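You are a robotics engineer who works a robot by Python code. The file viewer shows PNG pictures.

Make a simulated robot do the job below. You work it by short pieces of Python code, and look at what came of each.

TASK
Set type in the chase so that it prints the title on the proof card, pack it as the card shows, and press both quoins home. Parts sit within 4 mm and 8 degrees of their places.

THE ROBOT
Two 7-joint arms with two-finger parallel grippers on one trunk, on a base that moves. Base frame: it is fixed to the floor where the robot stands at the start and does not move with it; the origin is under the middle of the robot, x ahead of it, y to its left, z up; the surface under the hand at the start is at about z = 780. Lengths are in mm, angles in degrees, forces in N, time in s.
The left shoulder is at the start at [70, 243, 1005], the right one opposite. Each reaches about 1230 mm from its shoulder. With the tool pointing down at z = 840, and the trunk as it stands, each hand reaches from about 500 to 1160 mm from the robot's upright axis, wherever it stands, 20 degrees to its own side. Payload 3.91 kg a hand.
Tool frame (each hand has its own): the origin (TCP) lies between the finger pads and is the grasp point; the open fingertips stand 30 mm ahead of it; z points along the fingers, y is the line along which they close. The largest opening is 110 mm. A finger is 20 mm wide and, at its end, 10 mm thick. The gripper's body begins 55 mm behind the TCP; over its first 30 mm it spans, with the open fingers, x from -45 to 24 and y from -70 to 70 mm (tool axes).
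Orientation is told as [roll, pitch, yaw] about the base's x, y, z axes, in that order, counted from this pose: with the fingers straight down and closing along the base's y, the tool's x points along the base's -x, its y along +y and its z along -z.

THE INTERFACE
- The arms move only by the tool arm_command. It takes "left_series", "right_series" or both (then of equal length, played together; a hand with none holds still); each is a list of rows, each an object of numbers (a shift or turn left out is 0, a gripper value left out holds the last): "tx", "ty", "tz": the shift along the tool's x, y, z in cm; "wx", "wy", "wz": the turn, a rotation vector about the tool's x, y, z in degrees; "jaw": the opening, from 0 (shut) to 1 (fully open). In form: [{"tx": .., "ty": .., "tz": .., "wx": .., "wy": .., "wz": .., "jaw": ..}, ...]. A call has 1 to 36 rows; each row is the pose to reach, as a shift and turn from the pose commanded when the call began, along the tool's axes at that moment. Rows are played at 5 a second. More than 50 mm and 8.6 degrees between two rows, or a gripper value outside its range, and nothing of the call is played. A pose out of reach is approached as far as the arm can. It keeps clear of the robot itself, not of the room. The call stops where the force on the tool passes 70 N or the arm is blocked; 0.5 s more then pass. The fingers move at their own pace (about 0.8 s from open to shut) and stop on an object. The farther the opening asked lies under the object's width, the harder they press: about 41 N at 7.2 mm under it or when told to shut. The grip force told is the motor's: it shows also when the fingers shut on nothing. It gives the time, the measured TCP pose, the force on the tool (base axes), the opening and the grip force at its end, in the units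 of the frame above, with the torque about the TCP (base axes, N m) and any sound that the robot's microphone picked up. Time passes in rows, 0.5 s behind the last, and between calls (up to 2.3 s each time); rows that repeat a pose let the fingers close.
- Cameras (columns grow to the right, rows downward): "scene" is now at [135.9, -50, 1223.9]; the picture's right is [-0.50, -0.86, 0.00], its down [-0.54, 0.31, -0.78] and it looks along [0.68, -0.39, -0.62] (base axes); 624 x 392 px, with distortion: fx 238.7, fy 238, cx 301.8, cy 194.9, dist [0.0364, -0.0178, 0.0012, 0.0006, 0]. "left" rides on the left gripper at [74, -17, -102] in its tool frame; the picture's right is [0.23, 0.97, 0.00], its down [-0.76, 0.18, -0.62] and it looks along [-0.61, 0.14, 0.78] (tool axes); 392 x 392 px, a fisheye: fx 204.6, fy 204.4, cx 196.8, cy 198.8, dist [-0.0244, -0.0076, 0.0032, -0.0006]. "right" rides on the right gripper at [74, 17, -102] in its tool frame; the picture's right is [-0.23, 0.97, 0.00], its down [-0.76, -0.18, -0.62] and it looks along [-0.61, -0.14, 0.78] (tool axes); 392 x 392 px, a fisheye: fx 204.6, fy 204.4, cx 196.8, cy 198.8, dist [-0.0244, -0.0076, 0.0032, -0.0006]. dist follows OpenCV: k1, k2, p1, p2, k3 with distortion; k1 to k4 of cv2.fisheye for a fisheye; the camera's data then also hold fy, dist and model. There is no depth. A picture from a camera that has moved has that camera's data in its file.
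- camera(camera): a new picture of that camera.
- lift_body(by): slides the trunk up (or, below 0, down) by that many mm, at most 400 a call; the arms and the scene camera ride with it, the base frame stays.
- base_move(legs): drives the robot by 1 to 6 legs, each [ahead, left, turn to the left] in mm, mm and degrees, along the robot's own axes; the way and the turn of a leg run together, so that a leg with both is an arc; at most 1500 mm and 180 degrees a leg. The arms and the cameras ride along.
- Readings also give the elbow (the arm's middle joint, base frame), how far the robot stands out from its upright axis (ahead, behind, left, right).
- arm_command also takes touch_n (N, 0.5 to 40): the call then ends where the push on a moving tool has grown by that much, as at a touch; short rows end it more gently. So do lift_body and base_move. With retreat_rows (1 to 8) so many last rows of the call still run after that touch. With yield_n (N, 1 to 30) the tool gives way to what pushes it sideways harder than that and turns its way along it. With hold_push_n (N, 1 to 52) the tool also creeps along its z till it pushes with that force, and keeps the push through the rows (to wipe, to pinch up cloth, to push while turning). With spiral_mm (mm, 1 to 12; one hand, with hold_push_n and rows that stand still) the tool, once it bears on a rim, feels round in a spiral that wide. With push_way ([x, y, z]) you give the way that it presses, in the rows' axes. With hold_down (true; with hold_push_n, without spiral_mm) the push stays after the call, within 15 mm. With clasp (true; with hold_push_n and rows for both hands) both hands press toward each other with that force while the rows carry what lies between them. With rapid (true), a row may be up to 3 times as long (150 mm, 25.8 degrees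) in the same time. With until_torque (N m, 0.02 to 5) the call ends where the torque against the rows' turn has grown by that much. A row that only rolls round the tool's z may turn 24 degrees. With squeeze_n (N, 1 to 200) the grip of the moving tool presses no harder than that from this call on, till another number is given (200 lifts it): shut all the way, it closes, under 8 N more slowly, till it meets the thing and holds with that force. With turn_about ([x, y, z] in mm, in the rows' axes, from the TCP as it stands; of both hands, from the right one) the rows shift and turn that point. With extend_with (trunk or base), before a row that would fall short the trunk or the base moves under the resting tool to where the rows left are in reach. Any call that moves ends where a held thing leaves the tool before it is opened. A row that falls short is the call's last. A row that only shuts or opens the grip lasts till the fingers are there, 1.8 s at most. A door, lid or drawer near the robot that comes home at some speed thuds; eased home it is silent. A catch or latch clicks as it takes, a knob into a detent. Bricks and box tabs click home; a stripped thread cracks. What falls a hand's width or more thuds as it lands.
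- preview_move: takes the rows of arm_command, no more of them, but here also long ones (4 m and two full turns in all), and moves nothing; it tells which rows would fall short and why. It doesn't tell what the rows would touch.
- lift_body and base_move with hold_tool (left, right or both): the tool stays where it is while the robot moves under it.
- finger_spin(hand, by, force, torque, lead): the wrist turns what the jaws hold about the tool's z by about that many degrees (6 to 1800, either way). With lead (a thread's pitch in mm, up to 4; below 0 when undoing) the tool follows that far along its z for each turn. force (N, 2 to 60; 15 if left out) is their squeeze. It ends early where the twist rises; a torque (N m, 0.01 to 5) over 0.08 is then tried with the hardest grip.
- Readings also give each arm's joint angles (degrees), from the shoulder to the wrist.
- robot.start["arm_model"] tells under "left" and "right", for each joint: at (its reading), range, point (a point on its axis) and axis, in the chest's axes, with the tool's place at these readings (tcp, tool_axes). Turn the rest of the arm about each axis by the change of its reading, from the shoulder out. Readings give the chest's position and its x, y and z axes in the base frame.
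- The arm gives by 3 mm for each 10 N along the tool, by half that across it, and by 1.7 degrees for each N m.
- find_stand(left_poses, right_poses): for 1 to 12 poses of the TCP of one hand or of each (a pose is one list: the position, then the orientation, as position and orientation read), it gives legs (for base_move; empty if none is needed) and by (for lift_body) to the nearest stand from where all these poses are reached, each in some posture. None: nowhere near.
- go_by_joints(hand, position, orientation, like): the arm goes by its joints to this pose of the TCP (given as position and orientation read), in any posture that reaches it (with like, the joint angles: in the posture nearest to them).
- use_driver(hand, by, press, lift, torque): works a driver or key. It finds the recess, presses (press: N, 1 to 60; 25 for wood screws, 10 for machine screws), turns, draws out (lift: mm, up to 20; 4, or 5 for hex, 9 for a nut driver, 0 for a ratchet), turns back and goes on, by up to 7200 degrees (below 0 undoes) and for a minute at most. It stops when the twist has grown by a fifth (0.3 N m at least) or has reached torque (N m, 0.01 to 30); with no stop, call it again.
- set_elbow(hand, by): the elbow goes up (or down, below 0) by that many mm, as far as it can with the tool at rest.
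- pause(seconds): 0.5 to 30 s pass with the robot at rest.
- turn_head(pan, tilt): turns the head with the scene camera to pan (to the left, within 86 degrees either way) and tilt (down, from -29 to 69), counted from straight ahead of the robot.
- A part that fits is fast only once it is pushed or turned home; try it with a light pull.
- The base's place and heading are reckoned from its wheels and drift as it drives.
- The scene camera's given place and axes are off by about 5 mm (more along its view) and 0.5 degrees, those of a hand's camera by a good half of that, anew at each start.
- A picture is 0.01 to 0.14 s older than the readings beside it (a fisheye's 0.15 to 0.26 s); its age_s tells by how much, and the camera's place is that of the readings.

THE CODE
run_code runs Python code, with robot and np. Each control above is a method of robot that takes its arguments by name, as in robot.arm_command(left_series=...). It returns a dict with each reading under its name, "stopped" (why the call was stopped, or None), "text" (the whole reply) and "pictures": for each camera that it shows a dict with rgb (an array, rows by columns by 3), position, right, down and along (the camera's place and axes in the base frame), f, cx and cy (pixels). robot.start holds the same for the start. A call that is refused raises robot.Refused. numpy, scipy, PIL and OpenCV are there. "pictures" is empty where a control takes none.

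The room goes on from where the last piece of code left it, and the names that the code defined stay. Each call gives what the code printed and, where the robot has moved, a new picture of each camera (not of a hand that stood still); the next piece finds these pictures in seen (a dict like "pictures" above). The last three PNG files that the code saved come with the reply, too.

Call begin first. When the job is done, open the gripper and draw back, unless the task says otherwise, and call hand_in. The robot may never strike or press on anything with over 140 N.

Request:
begin()

```text
The code runs in /workdir/runs/start0.
t: 0.0
left_position: [738.4, -39.0, 1117.4]
left_orientation: [0.1, 0.0, 0.1]
left_force: [0.1, 0.0, -0.7]
left_moment: [0.0, 0.0, 0.0]
left_grip_width: 110.2
left_finger_force: 0.0
left_joint angles: [100.7, 20.5, -70.4, 91.7, -78.7, 112.4, -104.9]
left_elbow: [577.8, 398.9, 1114.1]
right_position: [498.9, -735.5, 1057.7]
right_orientation: [0.1, 0.1, 0.0]
right_force: [-0.5, 0.3, 0.0]
right_moment: [0.01, -0.03, 0.0]
right_grip_width: 109.8
right_finger_force: 0.0
right_joint angles: [29.3, 115.8, -22.3, 105.4, 113.8, -92.5, 4.6]
right_elbow: [-7.6, -734.9, 1216.6]
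trunk travel left (down, up): [-450.0, 490.0]
robot x, y, heading: [2.9, -0.0, -0.0]
stands out: [794.0, 270.0, 484.0, 833.0]
chest position: [7.3, -4.6, 1004.0]
chest axes: [[1.0, 0.0, -0.0073], [0.0, 1.0, 0.0042], [0.0073, -0.0042, 1.0]]
head pan, tilt: [-30.2, 38.1]
at 0 s; pictures: scene, right, left
```

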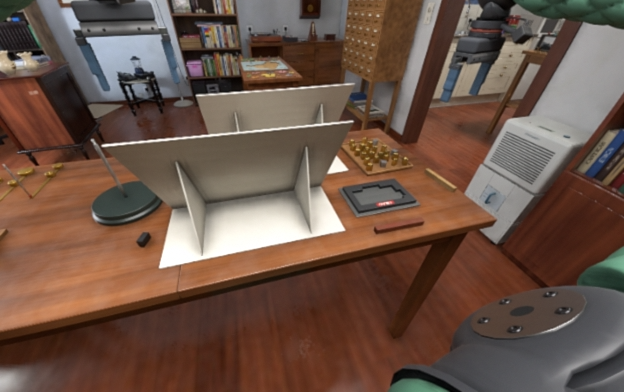

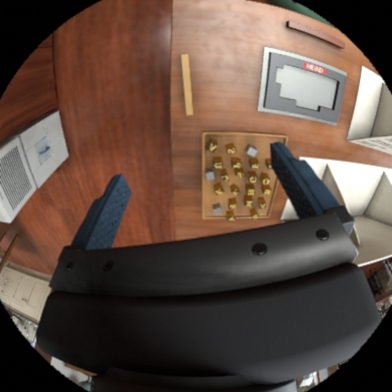

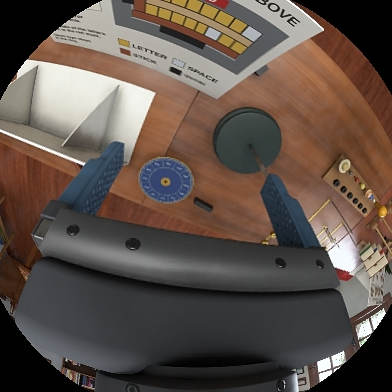

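```python
import cv2, os
from PIL import Image
print(robot.start.keys())
P=robot.start['pictures']
for k,v in P.items():
    print(k,{a:(b if a!='rgb' else b.shape) for a,b in v.items()})
    Image.fromarray(v['rgb']).resize((v['rgb'].shape[1]*3,v['rgb'].shape[0]*3),Image.LANCZOS).save(f'{k}.png')
print(robot.start['arm_model'])
print(robot.start['text'])
print(os.getcwd(), [m for m in dir(robot) if not m.startswith('_')])
```

```text
dict_keys(['stopped', 'text', 't', 'left_position', 'left_orientation', 'left_force', 'left_moment', 'left_grip_width', 'left_finger_force', 'left_joint angles', 'left_elbow', 'right_position', 'right_orientation', 'right_force', 'right_moment', 'right_grip_width', 'right_finger_force', 'right_joint angles', 'right_elbow', 'trunk travel left (down, up)', 'robot x, y, heading', 'stands out', 'chest position', 'chest axes', 'head pan, tilt', 'pictures', 'arm_model'])
scene {'position': array([ 135.9,  -50. , 1223.9]), 'right': array([-0.5025, -0.8646,  0.    ]), 'down': array([-0.539 ,  0.3133, -0.7818]), 'along': array([ 0.6759, -0.3929, -0.6235]), 'f': 238.7, 'cx': 301.8, 'cy': 194.9, 'fy': 238.0, 'dist': array([ 0.0364, -0.0178,  0.0012,  0.0006,  0.    ]), 'model': 'radial', 'age_s': 0.019, 'rgb': (392, 624, 3)}
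right {'position': array([ 425.2, -717.2, 1159.4]), 'right': array([0.2291, 0.9734, 0.0015]), 'down': array([ 0.7614, -0.1801,  0.6229]), 'along': array([ 0.6066, -0.1415, -0.7823]), 'f': 204.6, 'cx': 196.8, 'cy': 198.8, 'fy': 204.4, 'dist': array([-0.0244, -0.0076,  0.0032, -0.0006]), 'model': 'fisheye', 'age_s': 0.202, 'rgb': (392, 392, 3)}
left {'position': array([ 665.2,  -55.3, 1220.1]), 'right': array([-0.2276,  0.9738,  0.0025]), 'down': array([0.762 , 0.1765, 0.623 ]), 'along': array([ 0.6062,  0.1437, -0.7822]), 'f': 204.6, 'cx': 196.8, 'cy': 198.8, 'fy': 204.4, 'dist': array([-0.0244, -0.0076,  0.0032, -0.0006]), 'model': 'fisheye', 'age_s': 0.209, 'rgb': (392, 392, 3)}
{'left': {'at': [100.74, 20.52, -70.39, 91.67, -78.73, 112.44, -104.91], 'range': [[-66.0, 170.0], [-23.0, 147.0], [-147.0, 147.0], [2.0, 144.0], [-164.0, 164.0], [-115.0, 115.0], [-172.0, 172.0]], 'point': [[62.7, 160.1, 0.5], [62.7, 246.7, 0.2], [211.8, 303.7, 29.3], [569.2, 404.0, 112.1], [640.7, 273.8, 181.7], [719.5, -28.4, 314.6], [720.2, -28.8, 259.6]], 'axis': [[0.0, -1.0, 0.0042], [-0.1935, 0.0042, 0.9811], [-0.9189, -0.3512, -0.1797], [0.2977, -0.3181, -0.9001], [-0.2321, 0.8905, -0.3914], [0.9663, 0.257, 0.0117], [-0.014, 0.0072, 0.9999]], 'slides': [False, False, False, False, False, False, False], 'tcp': [722.1, -29.8, 124.6], 'tool_axes': [[-0.9999, 0.0002, -0.014], [0.0003, 1.0, -0.0072], [0.014, -0.0072, -0.9999]]}, 'right': {'at': [29.34, 115.78, -22.32, 105.4, 113.85, -92.47, 4.62], 'range': [[-66.0, 170.0], [-23.0, 147.0], [-147.0, 147.0], [2.0, 144.0], [-164.0, 164.0], [-115.0, 115.0], [-172.0, 172.0]], 'point': [[62.7, -151.6, 1.8], [62.7, -238.2, 2.2], [27.6, -384.1, 64.1], [-18.0, -730.5, 214.5], [142.9, -751.4, 238.7], [480.7, -724.2, 257.6], [481.5, -724.6, 202.6]], 'axis':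 [[0.0, -1.0, 0.0042], [-0.8682, -0.0021, -0.4963], [-0.2159, -0.8989, 0.3814], [-0.0838, 0.4062, 0.9099], [0.9952, 0.0801, 0.0558], [0.0798, -0.9968, 0.0079], [0.0134, -0.0069, -0.9999]], 'slides': [False, False, False, False, False, False, False], 'tcp': [483.3, -725.6, 67.6], 'tool_axes': [[-0.9999, 0.0005, -0.0134], [0.0006, 1.0, -0.0069], [0.0134, -0.0069, -0.9999]]}}
t: 0.0
left_position: [738.4, -39.0, 1117.4]
left_orientation: [0.1, 0.0, 0.1]
left_force: [0.1, 0.0, -0.7]
left_moment: [0.0, 0.0, 0.0]
left_grip_width: 110.2
left_finger_force: 0.0
left_joint angles: [100.7, 20.5, -70.4, 91.7, -78.7, 112.4, -104.9]
left_elbow: [577.8, 398.9, 1114.1]
right_position: [498.9, -735.5, 1057.7]
right_orientation: [0.1, 0.1, 0.0]
right_force: [-0.5, 0.3, 0.0]
right_moment: [0.01, -0.03, 0.0]
right_grip_width: 109.8
right_finger_force: 0.0
right_joint angles: [29.3, 115.8, -22.3, 105.4, 113.8, -92.5, 4.6]
right_elbow: [-7.6, -734.9, 1216.6]
trunk travel left (down, up): [-450.0, 490.0]
robot x, y, heading: [2.9, -0.0, -0.0]
stands out: [794.0, 270.0, 484.0, 833.0]
chest position: [7.3, -4.6, 1004.0]
chest axes: [[1.0, 0.0, -0.0073], [0.0, 1.0, 0.0042], [0.0073, -0.0042, 1.0]]
head pan, tilt: [-30.2, 38.1]
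/workdir/runs/start0 ['Refused', 'start']
at 0 s; pictures: scene.png, right.png, left.png
```

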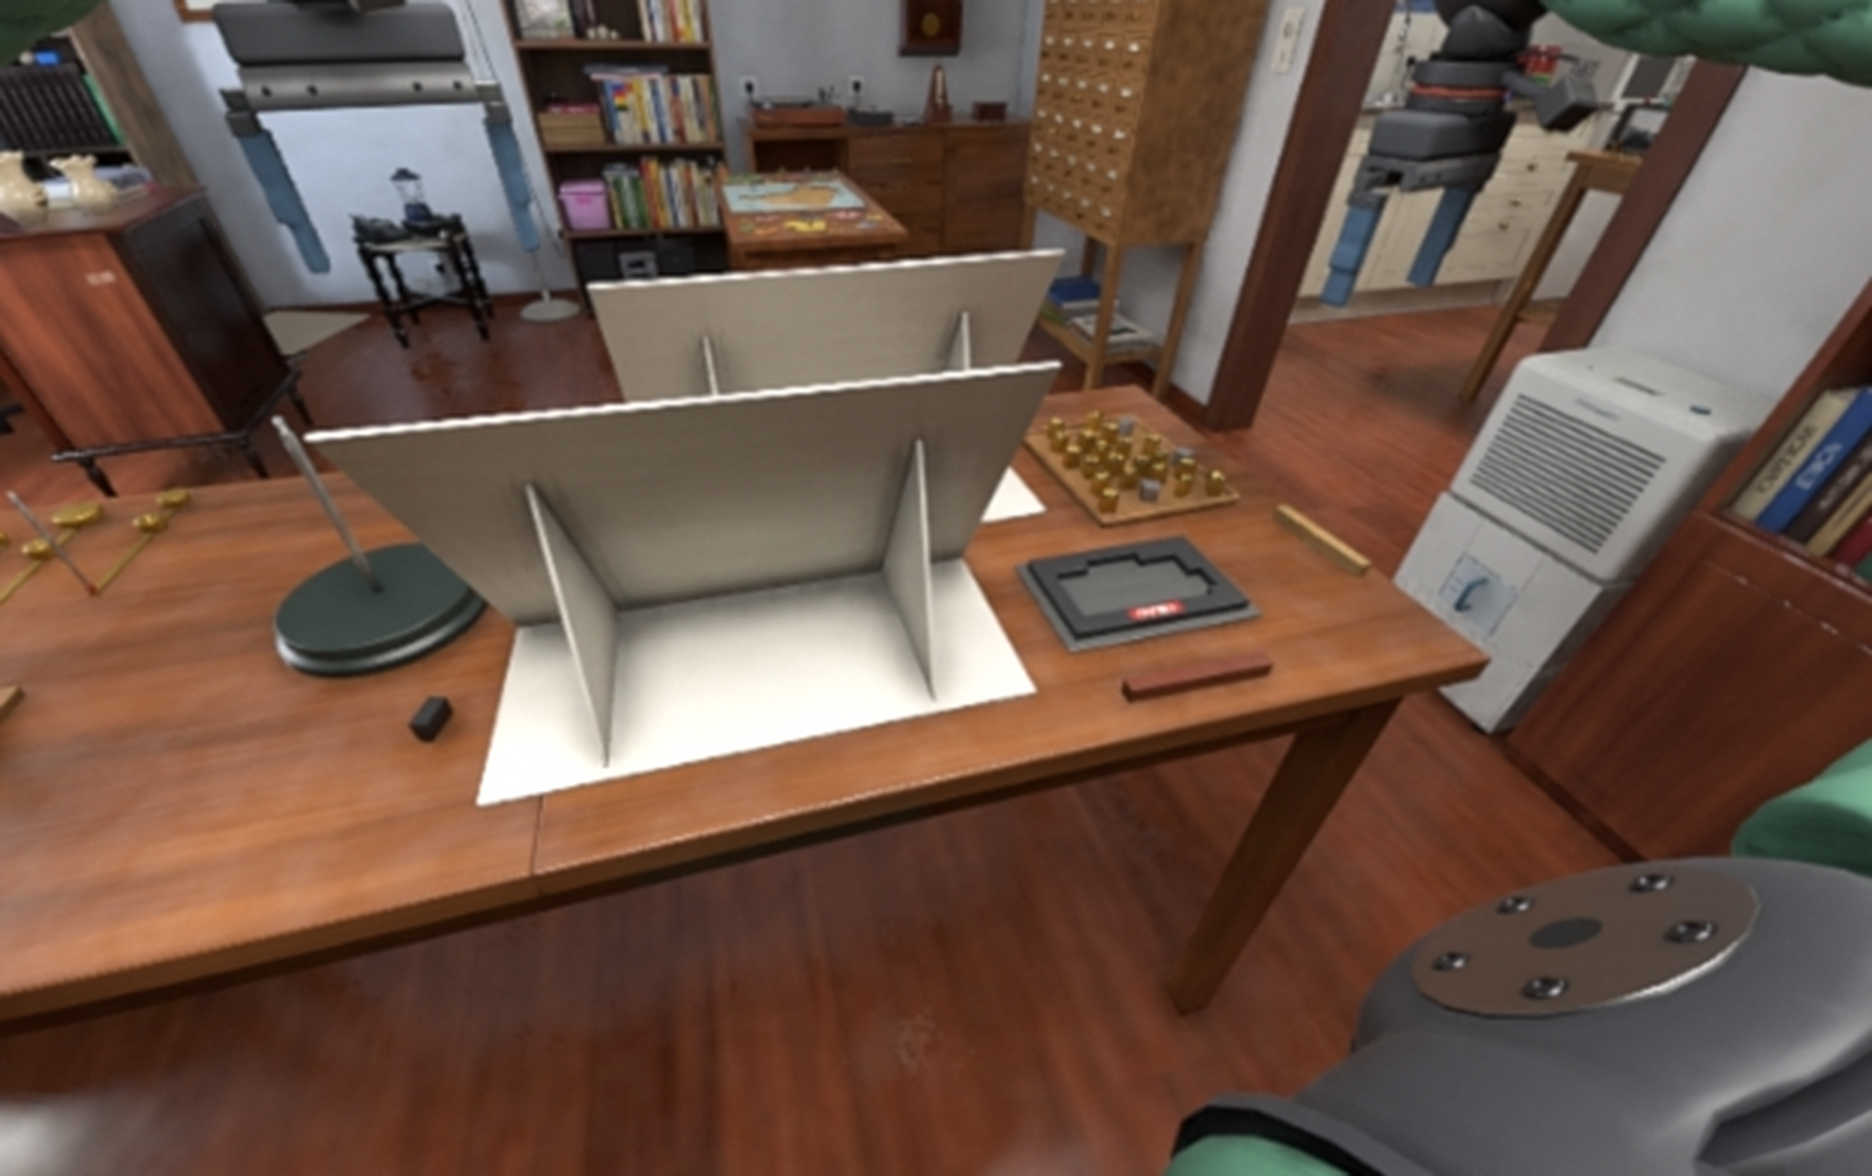

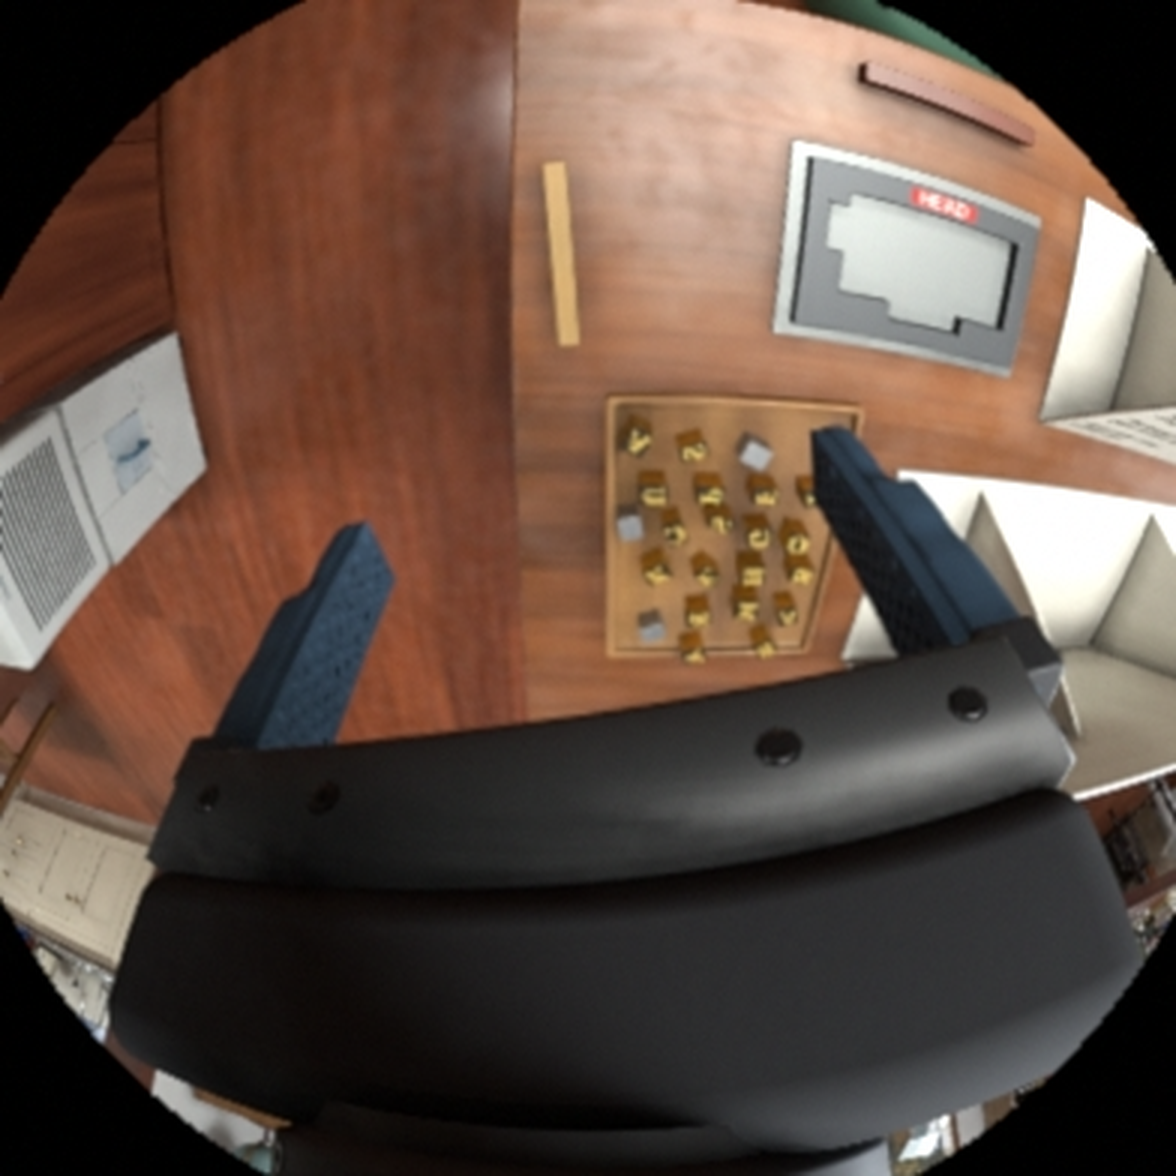

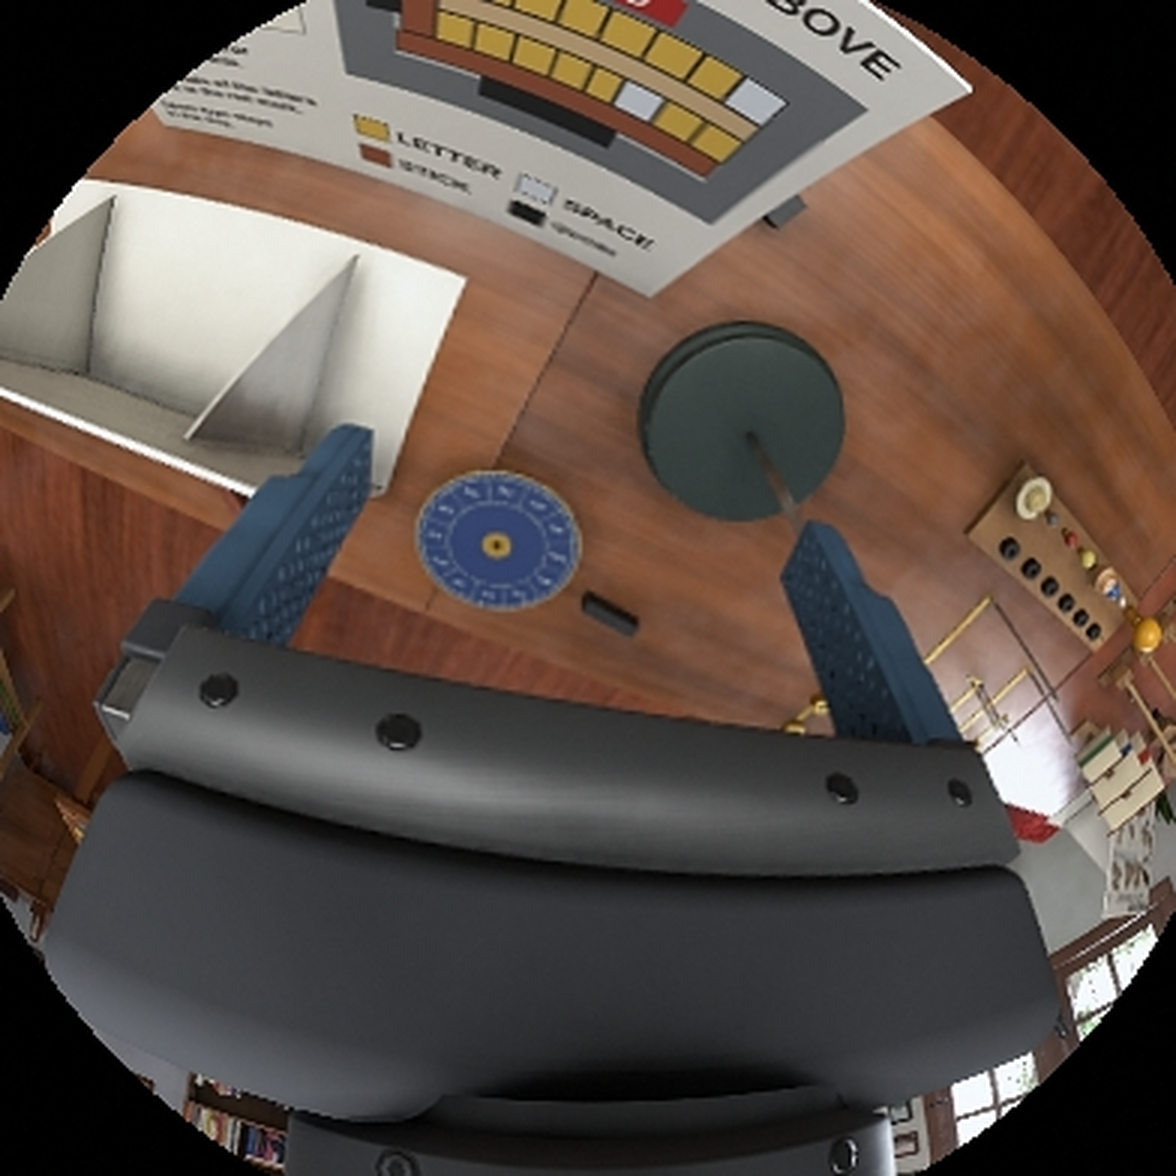

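```python
helper = r'''
import numpy as np, cv2
from PIL import Image, ImageDraw
from scipy.spatial.transform import Rotation as Rot, Slerp
R0=np.diag([-1.,1.,-1.])
def ori2R(o): return Rot.from_euler('xyz',o,degrees=True).as_matrix()@R0
def R2ori(R): return Rot.from_matrix(R@R0.T).as_euler('xyz',degrees=True)
def camR(c):
    M=np.stack([c['right'],c['down'],c['along']],1).astype(float)
    U,_,Vt=np.linalg.svd(M); return U@Vt
def proj(c,X):
    X=np.asarray(X,float); sh=X.shape[:-1]
    p=(X.reshape(-1,3)-c['position'])@camR(c)
    d=c['dist']
    if c['model']=='fisheye':
        r=np.hypot(p[:,0],p[:,1])+1e-12; th=np.arctan2(r,p[:,2])
        td=th*(1+d[0]*th**2+d[1]*th**4+d[2]*th**6+d[3]*th**8)
        u=c['f']*td*p[:,0]/r+c['cx']; v=c['fy']*td*p[:,1]/r+c['cy']
        bad=th>1.4
    else:
        z=np.maximum(p[:,2],1e-6); x=p[:,0]/z; y=p[:,1]/z; r2=x*x+y*y
        k=1+d[0]*r2+d[1]*r2**2+d[4]*r2**3
        u=c['f']*(x*k+2*d[2]*x*y+d[3]*(r2+2*x*x))+c['cx']; v=c['fy']*(y*k+d[2]*(r2+2*y*y)+2*d[3]*x*y)+c['cy']
        bad=(p[:,2]<=0)|(r2>3.2)
    u=np.where(bad,-1e4,u); v=np.where(bad,-1e4,v)
    return np.stack([u,v],-1).reshape(sh+(2,))
def ray(c,uv):
    uv=np.asarray(uv,float).reshape(-1,2); d=np.array(c['dist'],float)
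    if c['model']=='fisheye':
        x=(uv[:,0]-c['cx'])/c['f']; y=(uv[:,1]-c['cy'])/c['fy']; td=np.hypot(x,y)+1e-12; th=td.copy()
        for _ in range(20): th=td/(1+d[0]*th**2+d[1]*th**4+d[2]*th**6+d[3]*th**8)
        v=np.stack([np.sin(th)*x/td,np.sin(th)*y/td,np.cos(th)],1)
    else:
        K=np.array([[c['f'],0,c['cx']],[0,c['fy'],c['cy']],[0,0,1.]])
        n=cv2.undistortPoints(uv.reshape(-1,1,2),K,d).reshape(-1,2)
        v=np.c_[n,np.ones(len(n))]; v/=np.linalg.norm(v,axis=1)[:,None]
    return v@camR(c).T
def hit(c,uv,z):
    r=ray(c,uv); t=(z-c['position'][2])/r[:,2]
    return np.squeeze(c['position']+r*t[:,None])
def tri(obs):
    A=np.zeros((3,3)); b=np.zeros(3); L=[]
    for c,uv in obs:
        r=ray(c,uv)[0]; M=np.eye(3)-np.outer(r,r); A+=M; b+=M@c['position']; L.append((M,c['position']))
    X=np.linalg.solve(A,b); return X,[float(np.linalg.norm(M@(X-p))) for M,p in L]
def plane_view(c,o,ex,ey,w,h,s,interp=cv2.INTER_CUBIC):
    """o centre, ex picture right, ey picture down, w,h mm, s px/mm"""
    W=int(w*s);H=int(h*s)
    a=(np.arange(W)-W/2)/s; b=(np.arange(H)-H/2)/s
    X=np.asarray(o,float)+a[None,:,None]*np.asarray(ex,float)+b[:,None,None]*np.asarray(ey,float)
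    uv=proj(c,X).astype(np.float32)
    return cv2.remap(c['rgb'],uv[...,0],uv[...,1],interp)
def top(c,cx,cy,z,w,h,s,grid=50):
    """top view: up=+x, right=-y"""
    im=plane_view(c,[cx,cy,z],[0,-1,0],[-1,0,0],w,h,s).copy(); H,W=im.shape[:2]
    if grid:
        for x in np.arange(np.ceil((cx-h/2)/grid)*grid,cx+h/2,grid):
            v=int(round(H/2-(x-cx)*s)); cv2.putText(im,str(int(x)),(2,v-2),0,0.4,(0,255,255),1)
            for y in np.arange(np.ceil((cy-w/2)/grid)*grid,cy+w/2,grid):
                u=int(round(W/2-(y-cy)*s)); cv2.drawMarker(im,(u,v),(0,255,255),cv2.MARKER_CROSS,7,1)
        for y in np.arange(np.ceil((cy-w/2)/grid)*grid,cy+w/2,grid):
            u=int(round(W/2-(y-cy)*s)); cv2.putText(im,str(int(y)),(u-14,12),0,0.4,(0,255,255),1)
    return im
def pin(c,target,fov=50,size=900,up=(0,0,1)):
    d=np.asarray(target,float)-c['position']; D=np.linalg.norm(d); d/=D
    ex=np.cross(d,up); ex/=np.linalg.norm(ex); ey=np.cross(d,ex)
    w=2*D*np.tan(np.radians(fov/2))
    return plane_view(c,target,ex,ey,w,w,size/w)
def save(im,n): Image.fromarray(im).save(n if n.endswith('.png') else n+'.png')
def big(c,n,k=3,box=None):
    im=c['rgb']
    if box: im=im[box[1]:box[3],box[0]:box[2]]
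    save(cv2.resize(im,None,fx=k,fy=k,interpolation=cv2.INTER_CUBIC),n)
'''
open('helper.py','w').write(helper); exec(helper)
save(top(P['scene'],650,-200,780,1500,900,1.0,100),'a')
save(top(P['right'],520,-560,780,600,600,1.8,50),'b')
save(top(P['left'],700,0,780,900,700,1.4,50),'c')
```

```text
at 0 s; pictures: a.png, b.png, c.png
```

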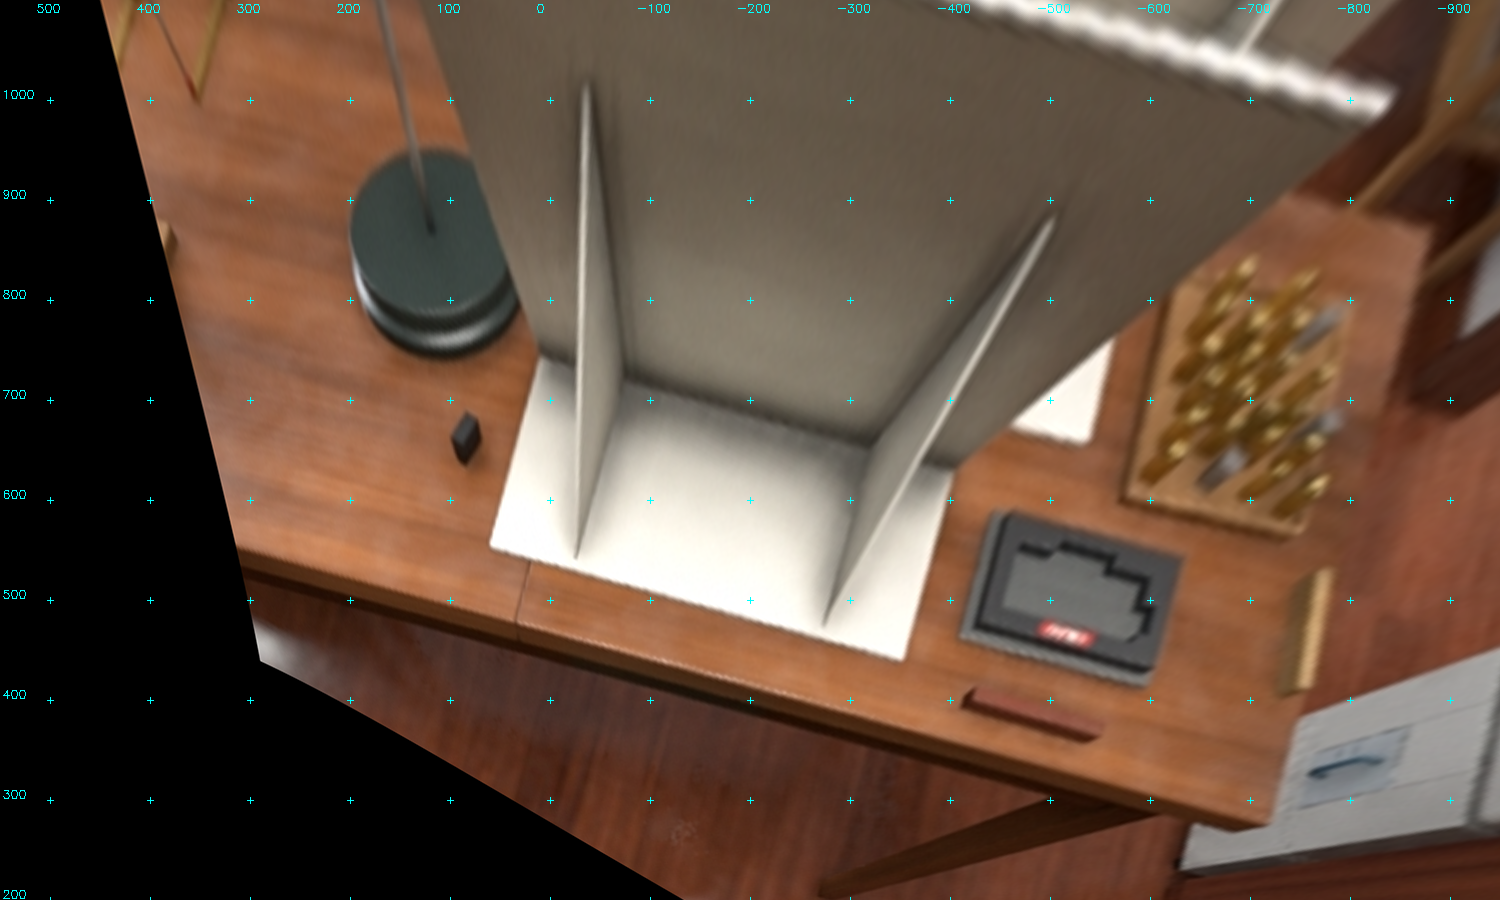

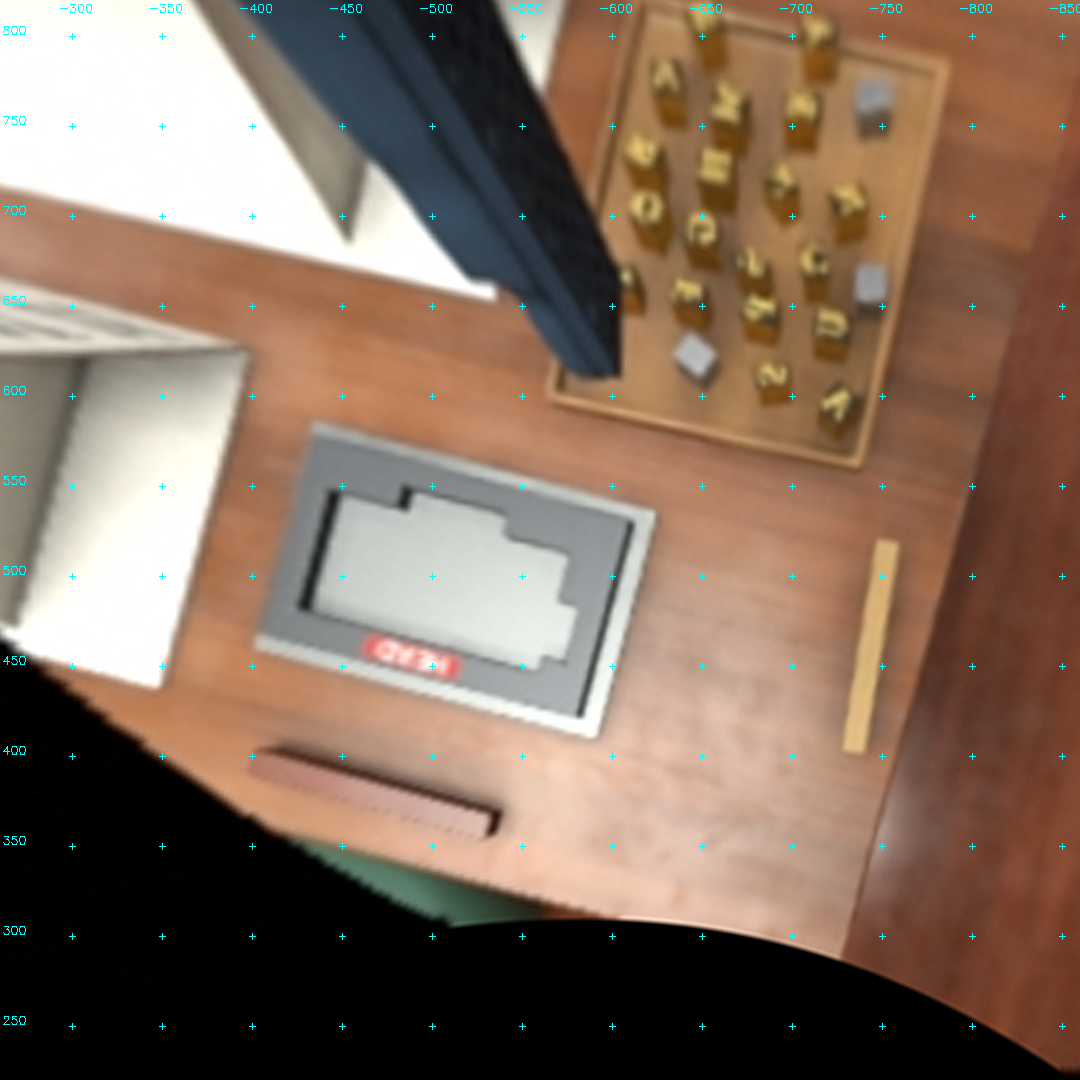

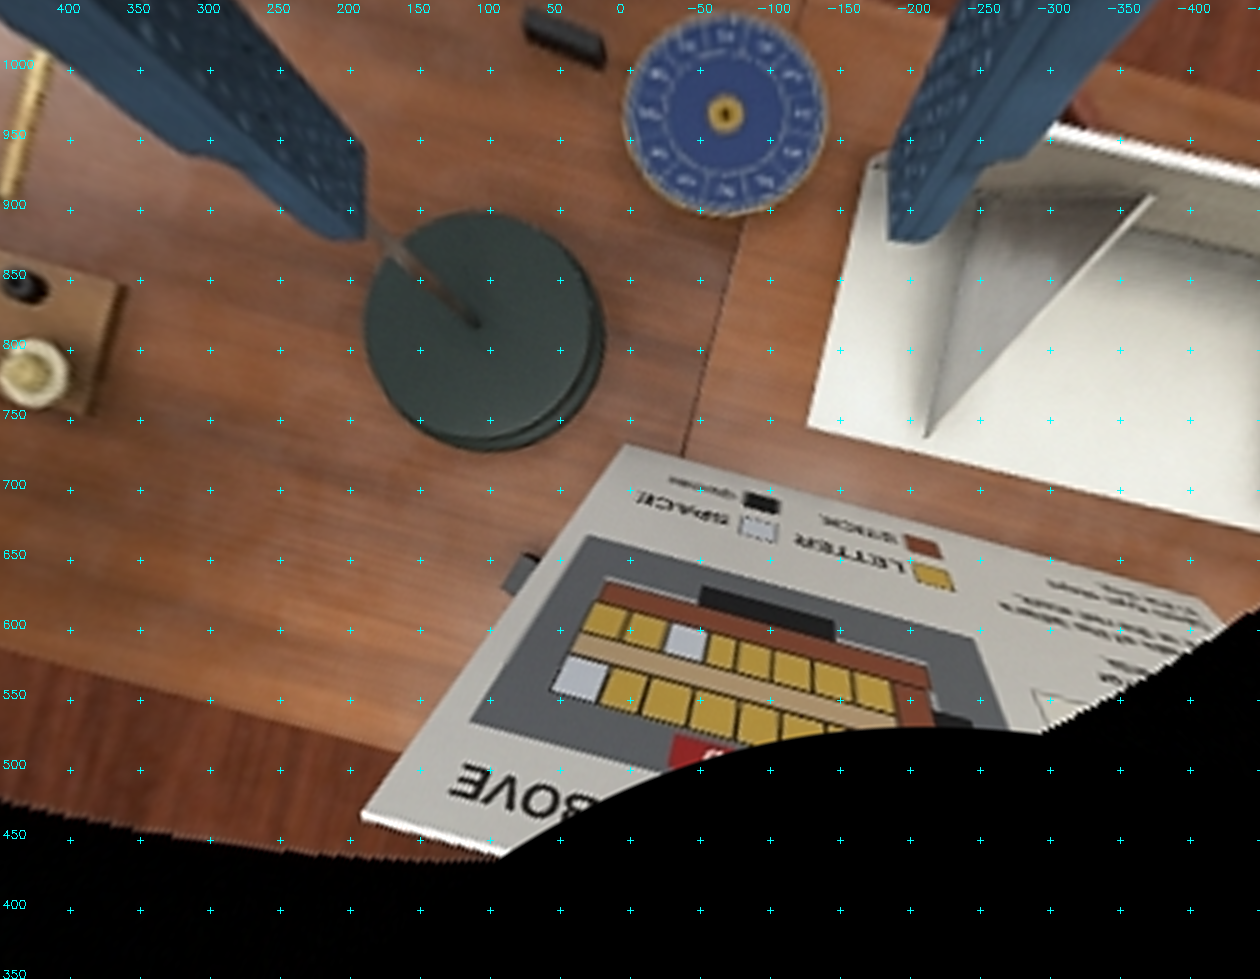

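```python
print(tri([(P['left'],(970/3,90/3)),(P['scene'],(305/3,437/3))]))
S=[]
for pan,tilt in [(30,35),(80,30),(-80,30)]:
    r=robot.turn_head(pan=pan,tilt=tilt)
    c=robot.camera(camera='scene')['pictures']['scene']; S.append(c)
    big(c,f's{len(S)}',2)
print(r['text'])
```

```text
(array([ 588.02454225,   44.46592677, 1048.11970024]), [2.6687362199103988, 2.6687362199103495])
t: 6.1
left_position: [738.7, -38.8, 1117.4]
left_orientation: [0.1, 0.1, 0.1]
left_force: [0.2, 0.6, 0.5]
left_moment: [0.02, -0.01, 0.0]
left_grip_width: 110.2
left_finger_force: 0.1
left_joint angles: [100.7, 20.5, -70.4, 91.6, -78.7, 112.5, -105.0]
left_elbow: [577.8, 398.9, 1114.1]
right_position: [498.5, -735.7, 1057.7]
right_orientation: [0.2, 0.1, 0.0]
right_force: [0.0, -0.3, -0.3]
right_moment: [0.0, 0.05, 0.01]
right_grip_width: 109.8
right_finger_force: 0.1
right_joint angles: [29.4, 115.8, -22.4, 105.4, 113.9, -92.5, 4.6]
right_elbow: [-7.6, -734.9, 1216.6]
trunk travel left (down, up): [-450.0, 490.0]
robot x, y, heading: [2.9, -0.0, -0.0]
stands out: [795.0, 270.0, 484.0, 833.0]
chest position: [7.3, -4.7, 1004.0]
chest axes: [[1.0, 0.0, -0.0073], [0.0, 1.0, 0.0042], [0.0073, -0.0042, 1.0]]
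head pan, tilt: [-80.0, 30.1]
at 6 s; pictures: scene, s1.png, s2.png, s3.png
```

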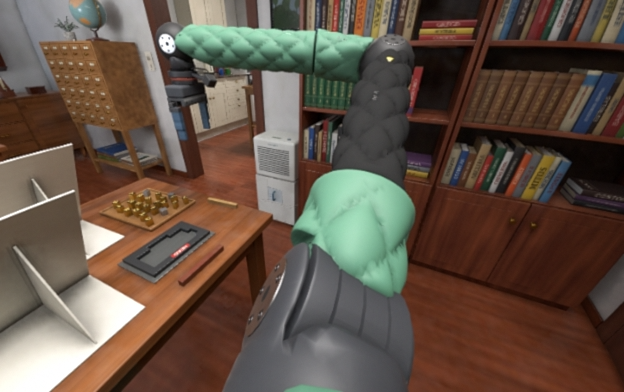

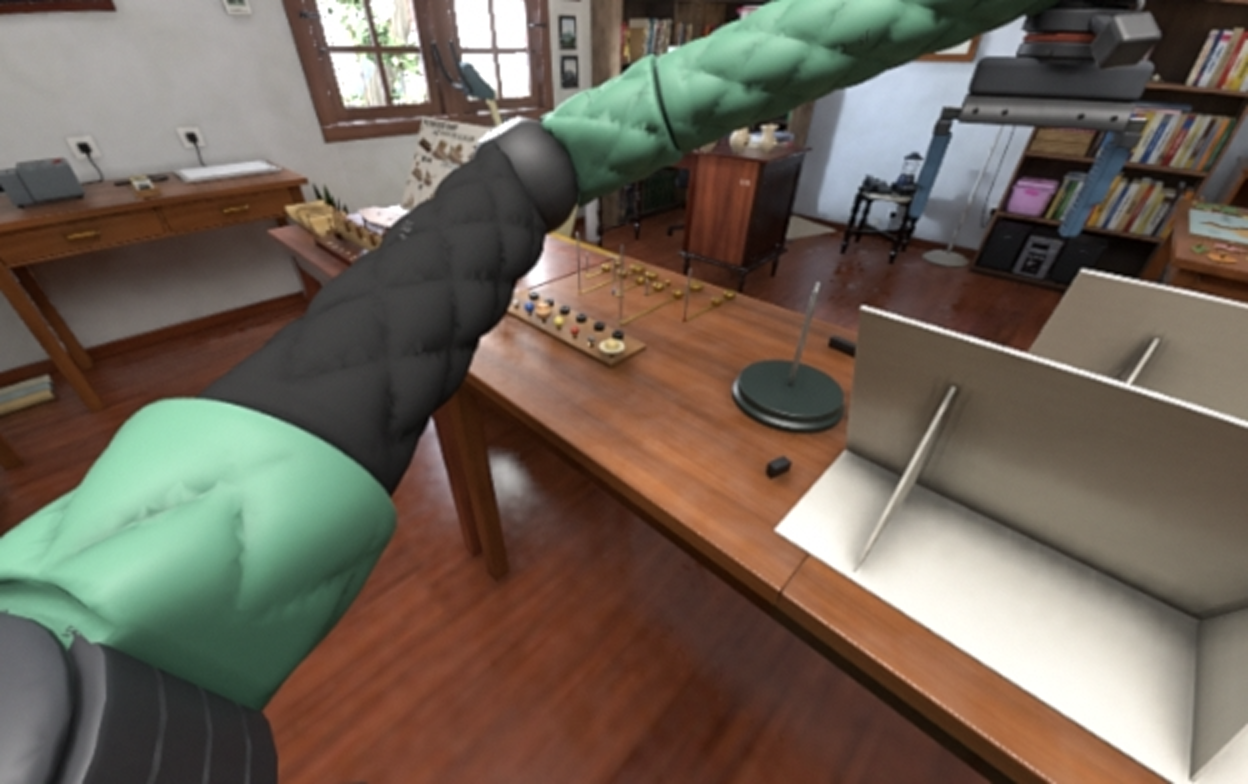

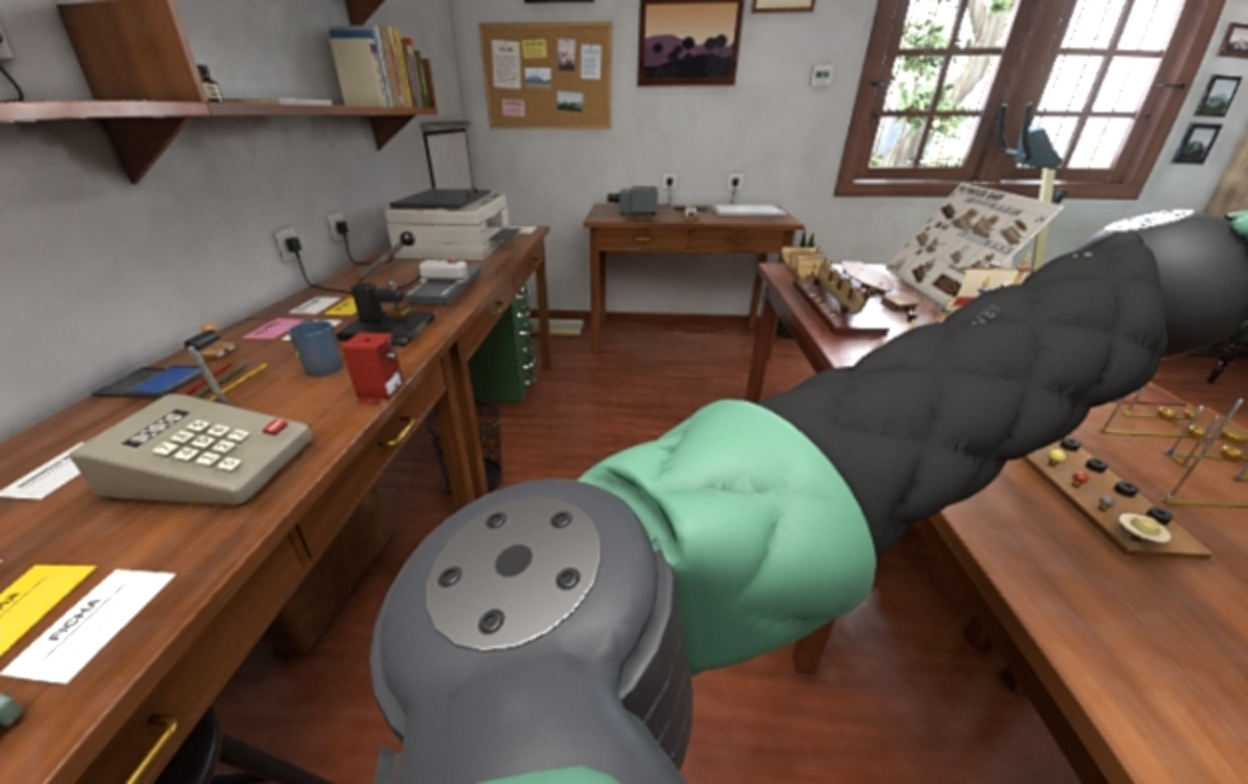

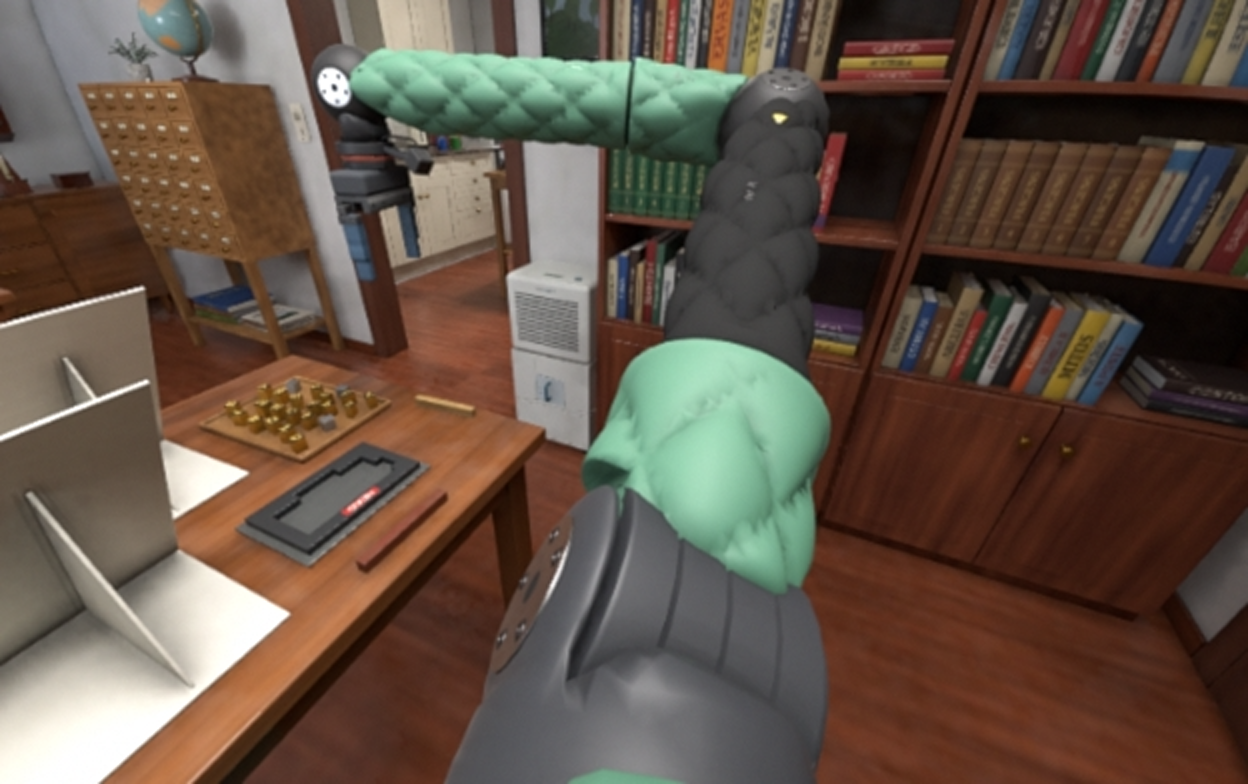

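```python
h2=r'''
ST={}
def upd(r):
    ST.clear(); ST.update({k:v for k,v in r.items() if k not in('pictures',)}); return r
def pose(h): return np.array(ST[h+'_position'],float),ori2R(ST[h+'_orientation'])
def rows_to(h,way,step=30,astep=7,jaw=None,hold=0,start=None):
    p0,Ra=start if start is not None else pose(h); pc,Rc=p0,Ra; rows=[]
    for p,R in way:
        p=pc if p is None else np.array(p,float)
        R=Rc if R is None else (np.array(R) if np.shape(R)==(3,3) else ori2R(R))
        rv=Rot.from_matrix(Rc.T@R).as_rotvec()
        n=int(max(1,np.ceil(np.linalg.norm(p-pc)/step),np.ceil(np.degrees(np.linalg.norm(rv))/astep)))
        for i in range(1,n+1):
            pi=pc+(p-pc)*i/n; Ri=Rc@Rot.from_rotvec(rv*i/n).as_matrix()
            t=Ra.T@(pi-p0)/10; w=Rot.from_matrix(Ra.T@Ri).as_rotvec(degrees=True)
            row=dict(zip(['tx','ty','tz','wx','wy','wz'],[float(x) for x in np.r_[t,w]]))
            if jaw is not None: row['jaw']=float(jaw)/110
            rows.append(row)
        pc,Rc=p,R
    rows+= [dict(rows[-1]) for _ in range(hold)]
    return rows
def brief(h):
    print(f"t={ST['t']} {h} p={ST[h+'_position']} o={ST[h+'_orientation']} F={ST[h+'_force']} M={ST[h+'_moment']} w={ST[h+'_grip_width']} gf={ST[h+'_finger_force']} el={ST[h+'_elbow']} j={ST[h+'_joint angles']} stop={ST['stopped']}")
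    ex=[l for l in ST['text'].split('\n') if not l.startswith(('t:','left_','right_','trunk travel','robot x','stands out','chest ','head pan'))]
    if ex: print('   >>',' | '.join(ex))
def mv(h,p=None,R=None,jaw=None,step=30,astep=7,hold=0,way=None,quiet=False,**kw):
    rows=rows_to(h,way or [(p,R)],step,astep,jaw,hold)
    r=upd(robot.arm_command(**{h+'_series':rows},**kw))
    if not quiet or r['stopped']: brief(h)
    return r
def pv(h,p=None,R=None,way=None,step=60,astep=15):
    r=robot.preview_move(**{h+'_series':rows_to(h,way or [(p,R)],step,astep)}); print(r['text']); return r
def cam(n): return robot.camera(camera=n)['pictures'][n]
'''
open('h2.py','w').write(h2); exec(h2)
upd(robot.turn_head(pan=-30,tilt=38))
upd(robot.lift_body(by=150)); print(ST['text'])
pv('left',[800,-200,1150],[0,0,165]); pv('left',[800,-200,1150],[0,0,-170])
```

```text
t: 10.1
left_position: [739.6, -39.4, 1266.6]
left_orientation: [0.2, 0.1, 0.1]
left_force: [0.3, 0.2, 0.2]
left_moment: [-0.02, 0.01, 0.02]
left_grip_width: 110.2
left_finger_force: 0.1
left_joint angles: [100.9, 20.5, -70.4, 91.6, -78.5, 112.6, -104.9]
left_elbow: [577.0, 401.8, 1264.1]
right_position: [499.4, -735.0, 1207.5]
right_orientation: [0.2, 0.2, 0.0]
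right_force: [-0.5, 0.3, -0.2]
right_moment: [0.03, -0.04, 0.0]
right_grip_width: 109.8
right_finger_force: 0.1
right_joint angles: [29.5, 115.8, -22.3, 105.4, 114.0, -92.6, 4.6]
right_elbow: [-8.3, -735.5, 1364.7]
trunk travel left (down, up): [-600.0, 340.0]
robot x, y, heading: [2.9, -0.0, -0.0]
stands out: [795.0, 270.0, 483.0, 834.0]
chest position: [8.3, -5.5, 1150.7]
chest axes: [[1.0, 0.0, -0.0076], [0.0, 1.0, 0.0044], [0.0076, -0.0044, 1.0]]
head pan, tilt: [-30.0, 38.0]
every row is in reach
left hand would fall short: row 5, 6, 7, 8, 9, 10, 11, 12 (row 5: joint 6, 7 at its end (1 is at the shoulder); short by 4.0 mm and 4.0 degrees; another posture of the arm reaches the last pose; with extend_with the robot looks for a place from which the rows are in reach)
at 10 s; pictures: scene, right, left
```

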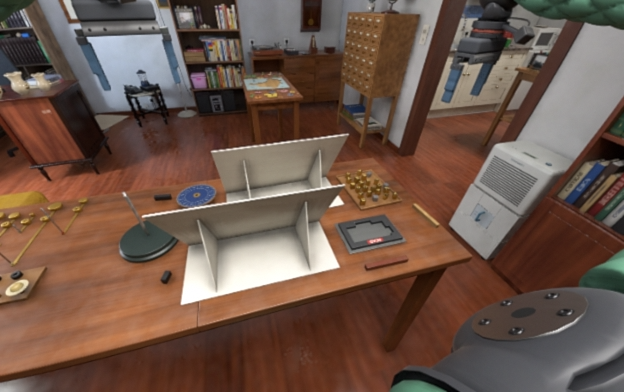

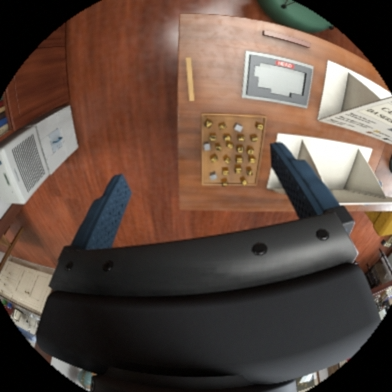

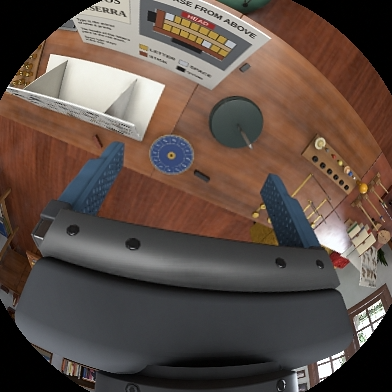

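```python
r=mv('left',way=[([760,-170,1220],[0,0,160]),([730,-190,1130],[0,0,160])])
c=cam('left'); C1=c
n=np.array([np.cos(np.radians(-14.6)),np.sin(np.radians(-14.6)),0]); tl=np.array([-n[1],n[0],0])
tilt=np.radians(31); upc=-n*np.sin(tilt)+np.array([0,0,1])*np.cos(tilt)
o=np.array([690,-195,780])+upc*156
save(plane_view(c,o,tl,-upc,480,360,3),'a')
```

```text
t=16.6 left p=[730.7, -189.6, 1133.2] o=[-0.1, 0.0, 160.0] F=[-0.5, 0.0, 0.2] M=[0.0, 0.0, -0.01] w=110.2 gf=0.0 el=[568.8, 291.9, 1365.0] j=[113.6, 9.2, -100.8, 88.5, -66.9, 84.0, 56.0] stop=None
   >> left joints allow a turn about the tool's z of: [230.0, -150.0]
at 17 s; pictures: scene, left, a.png
```

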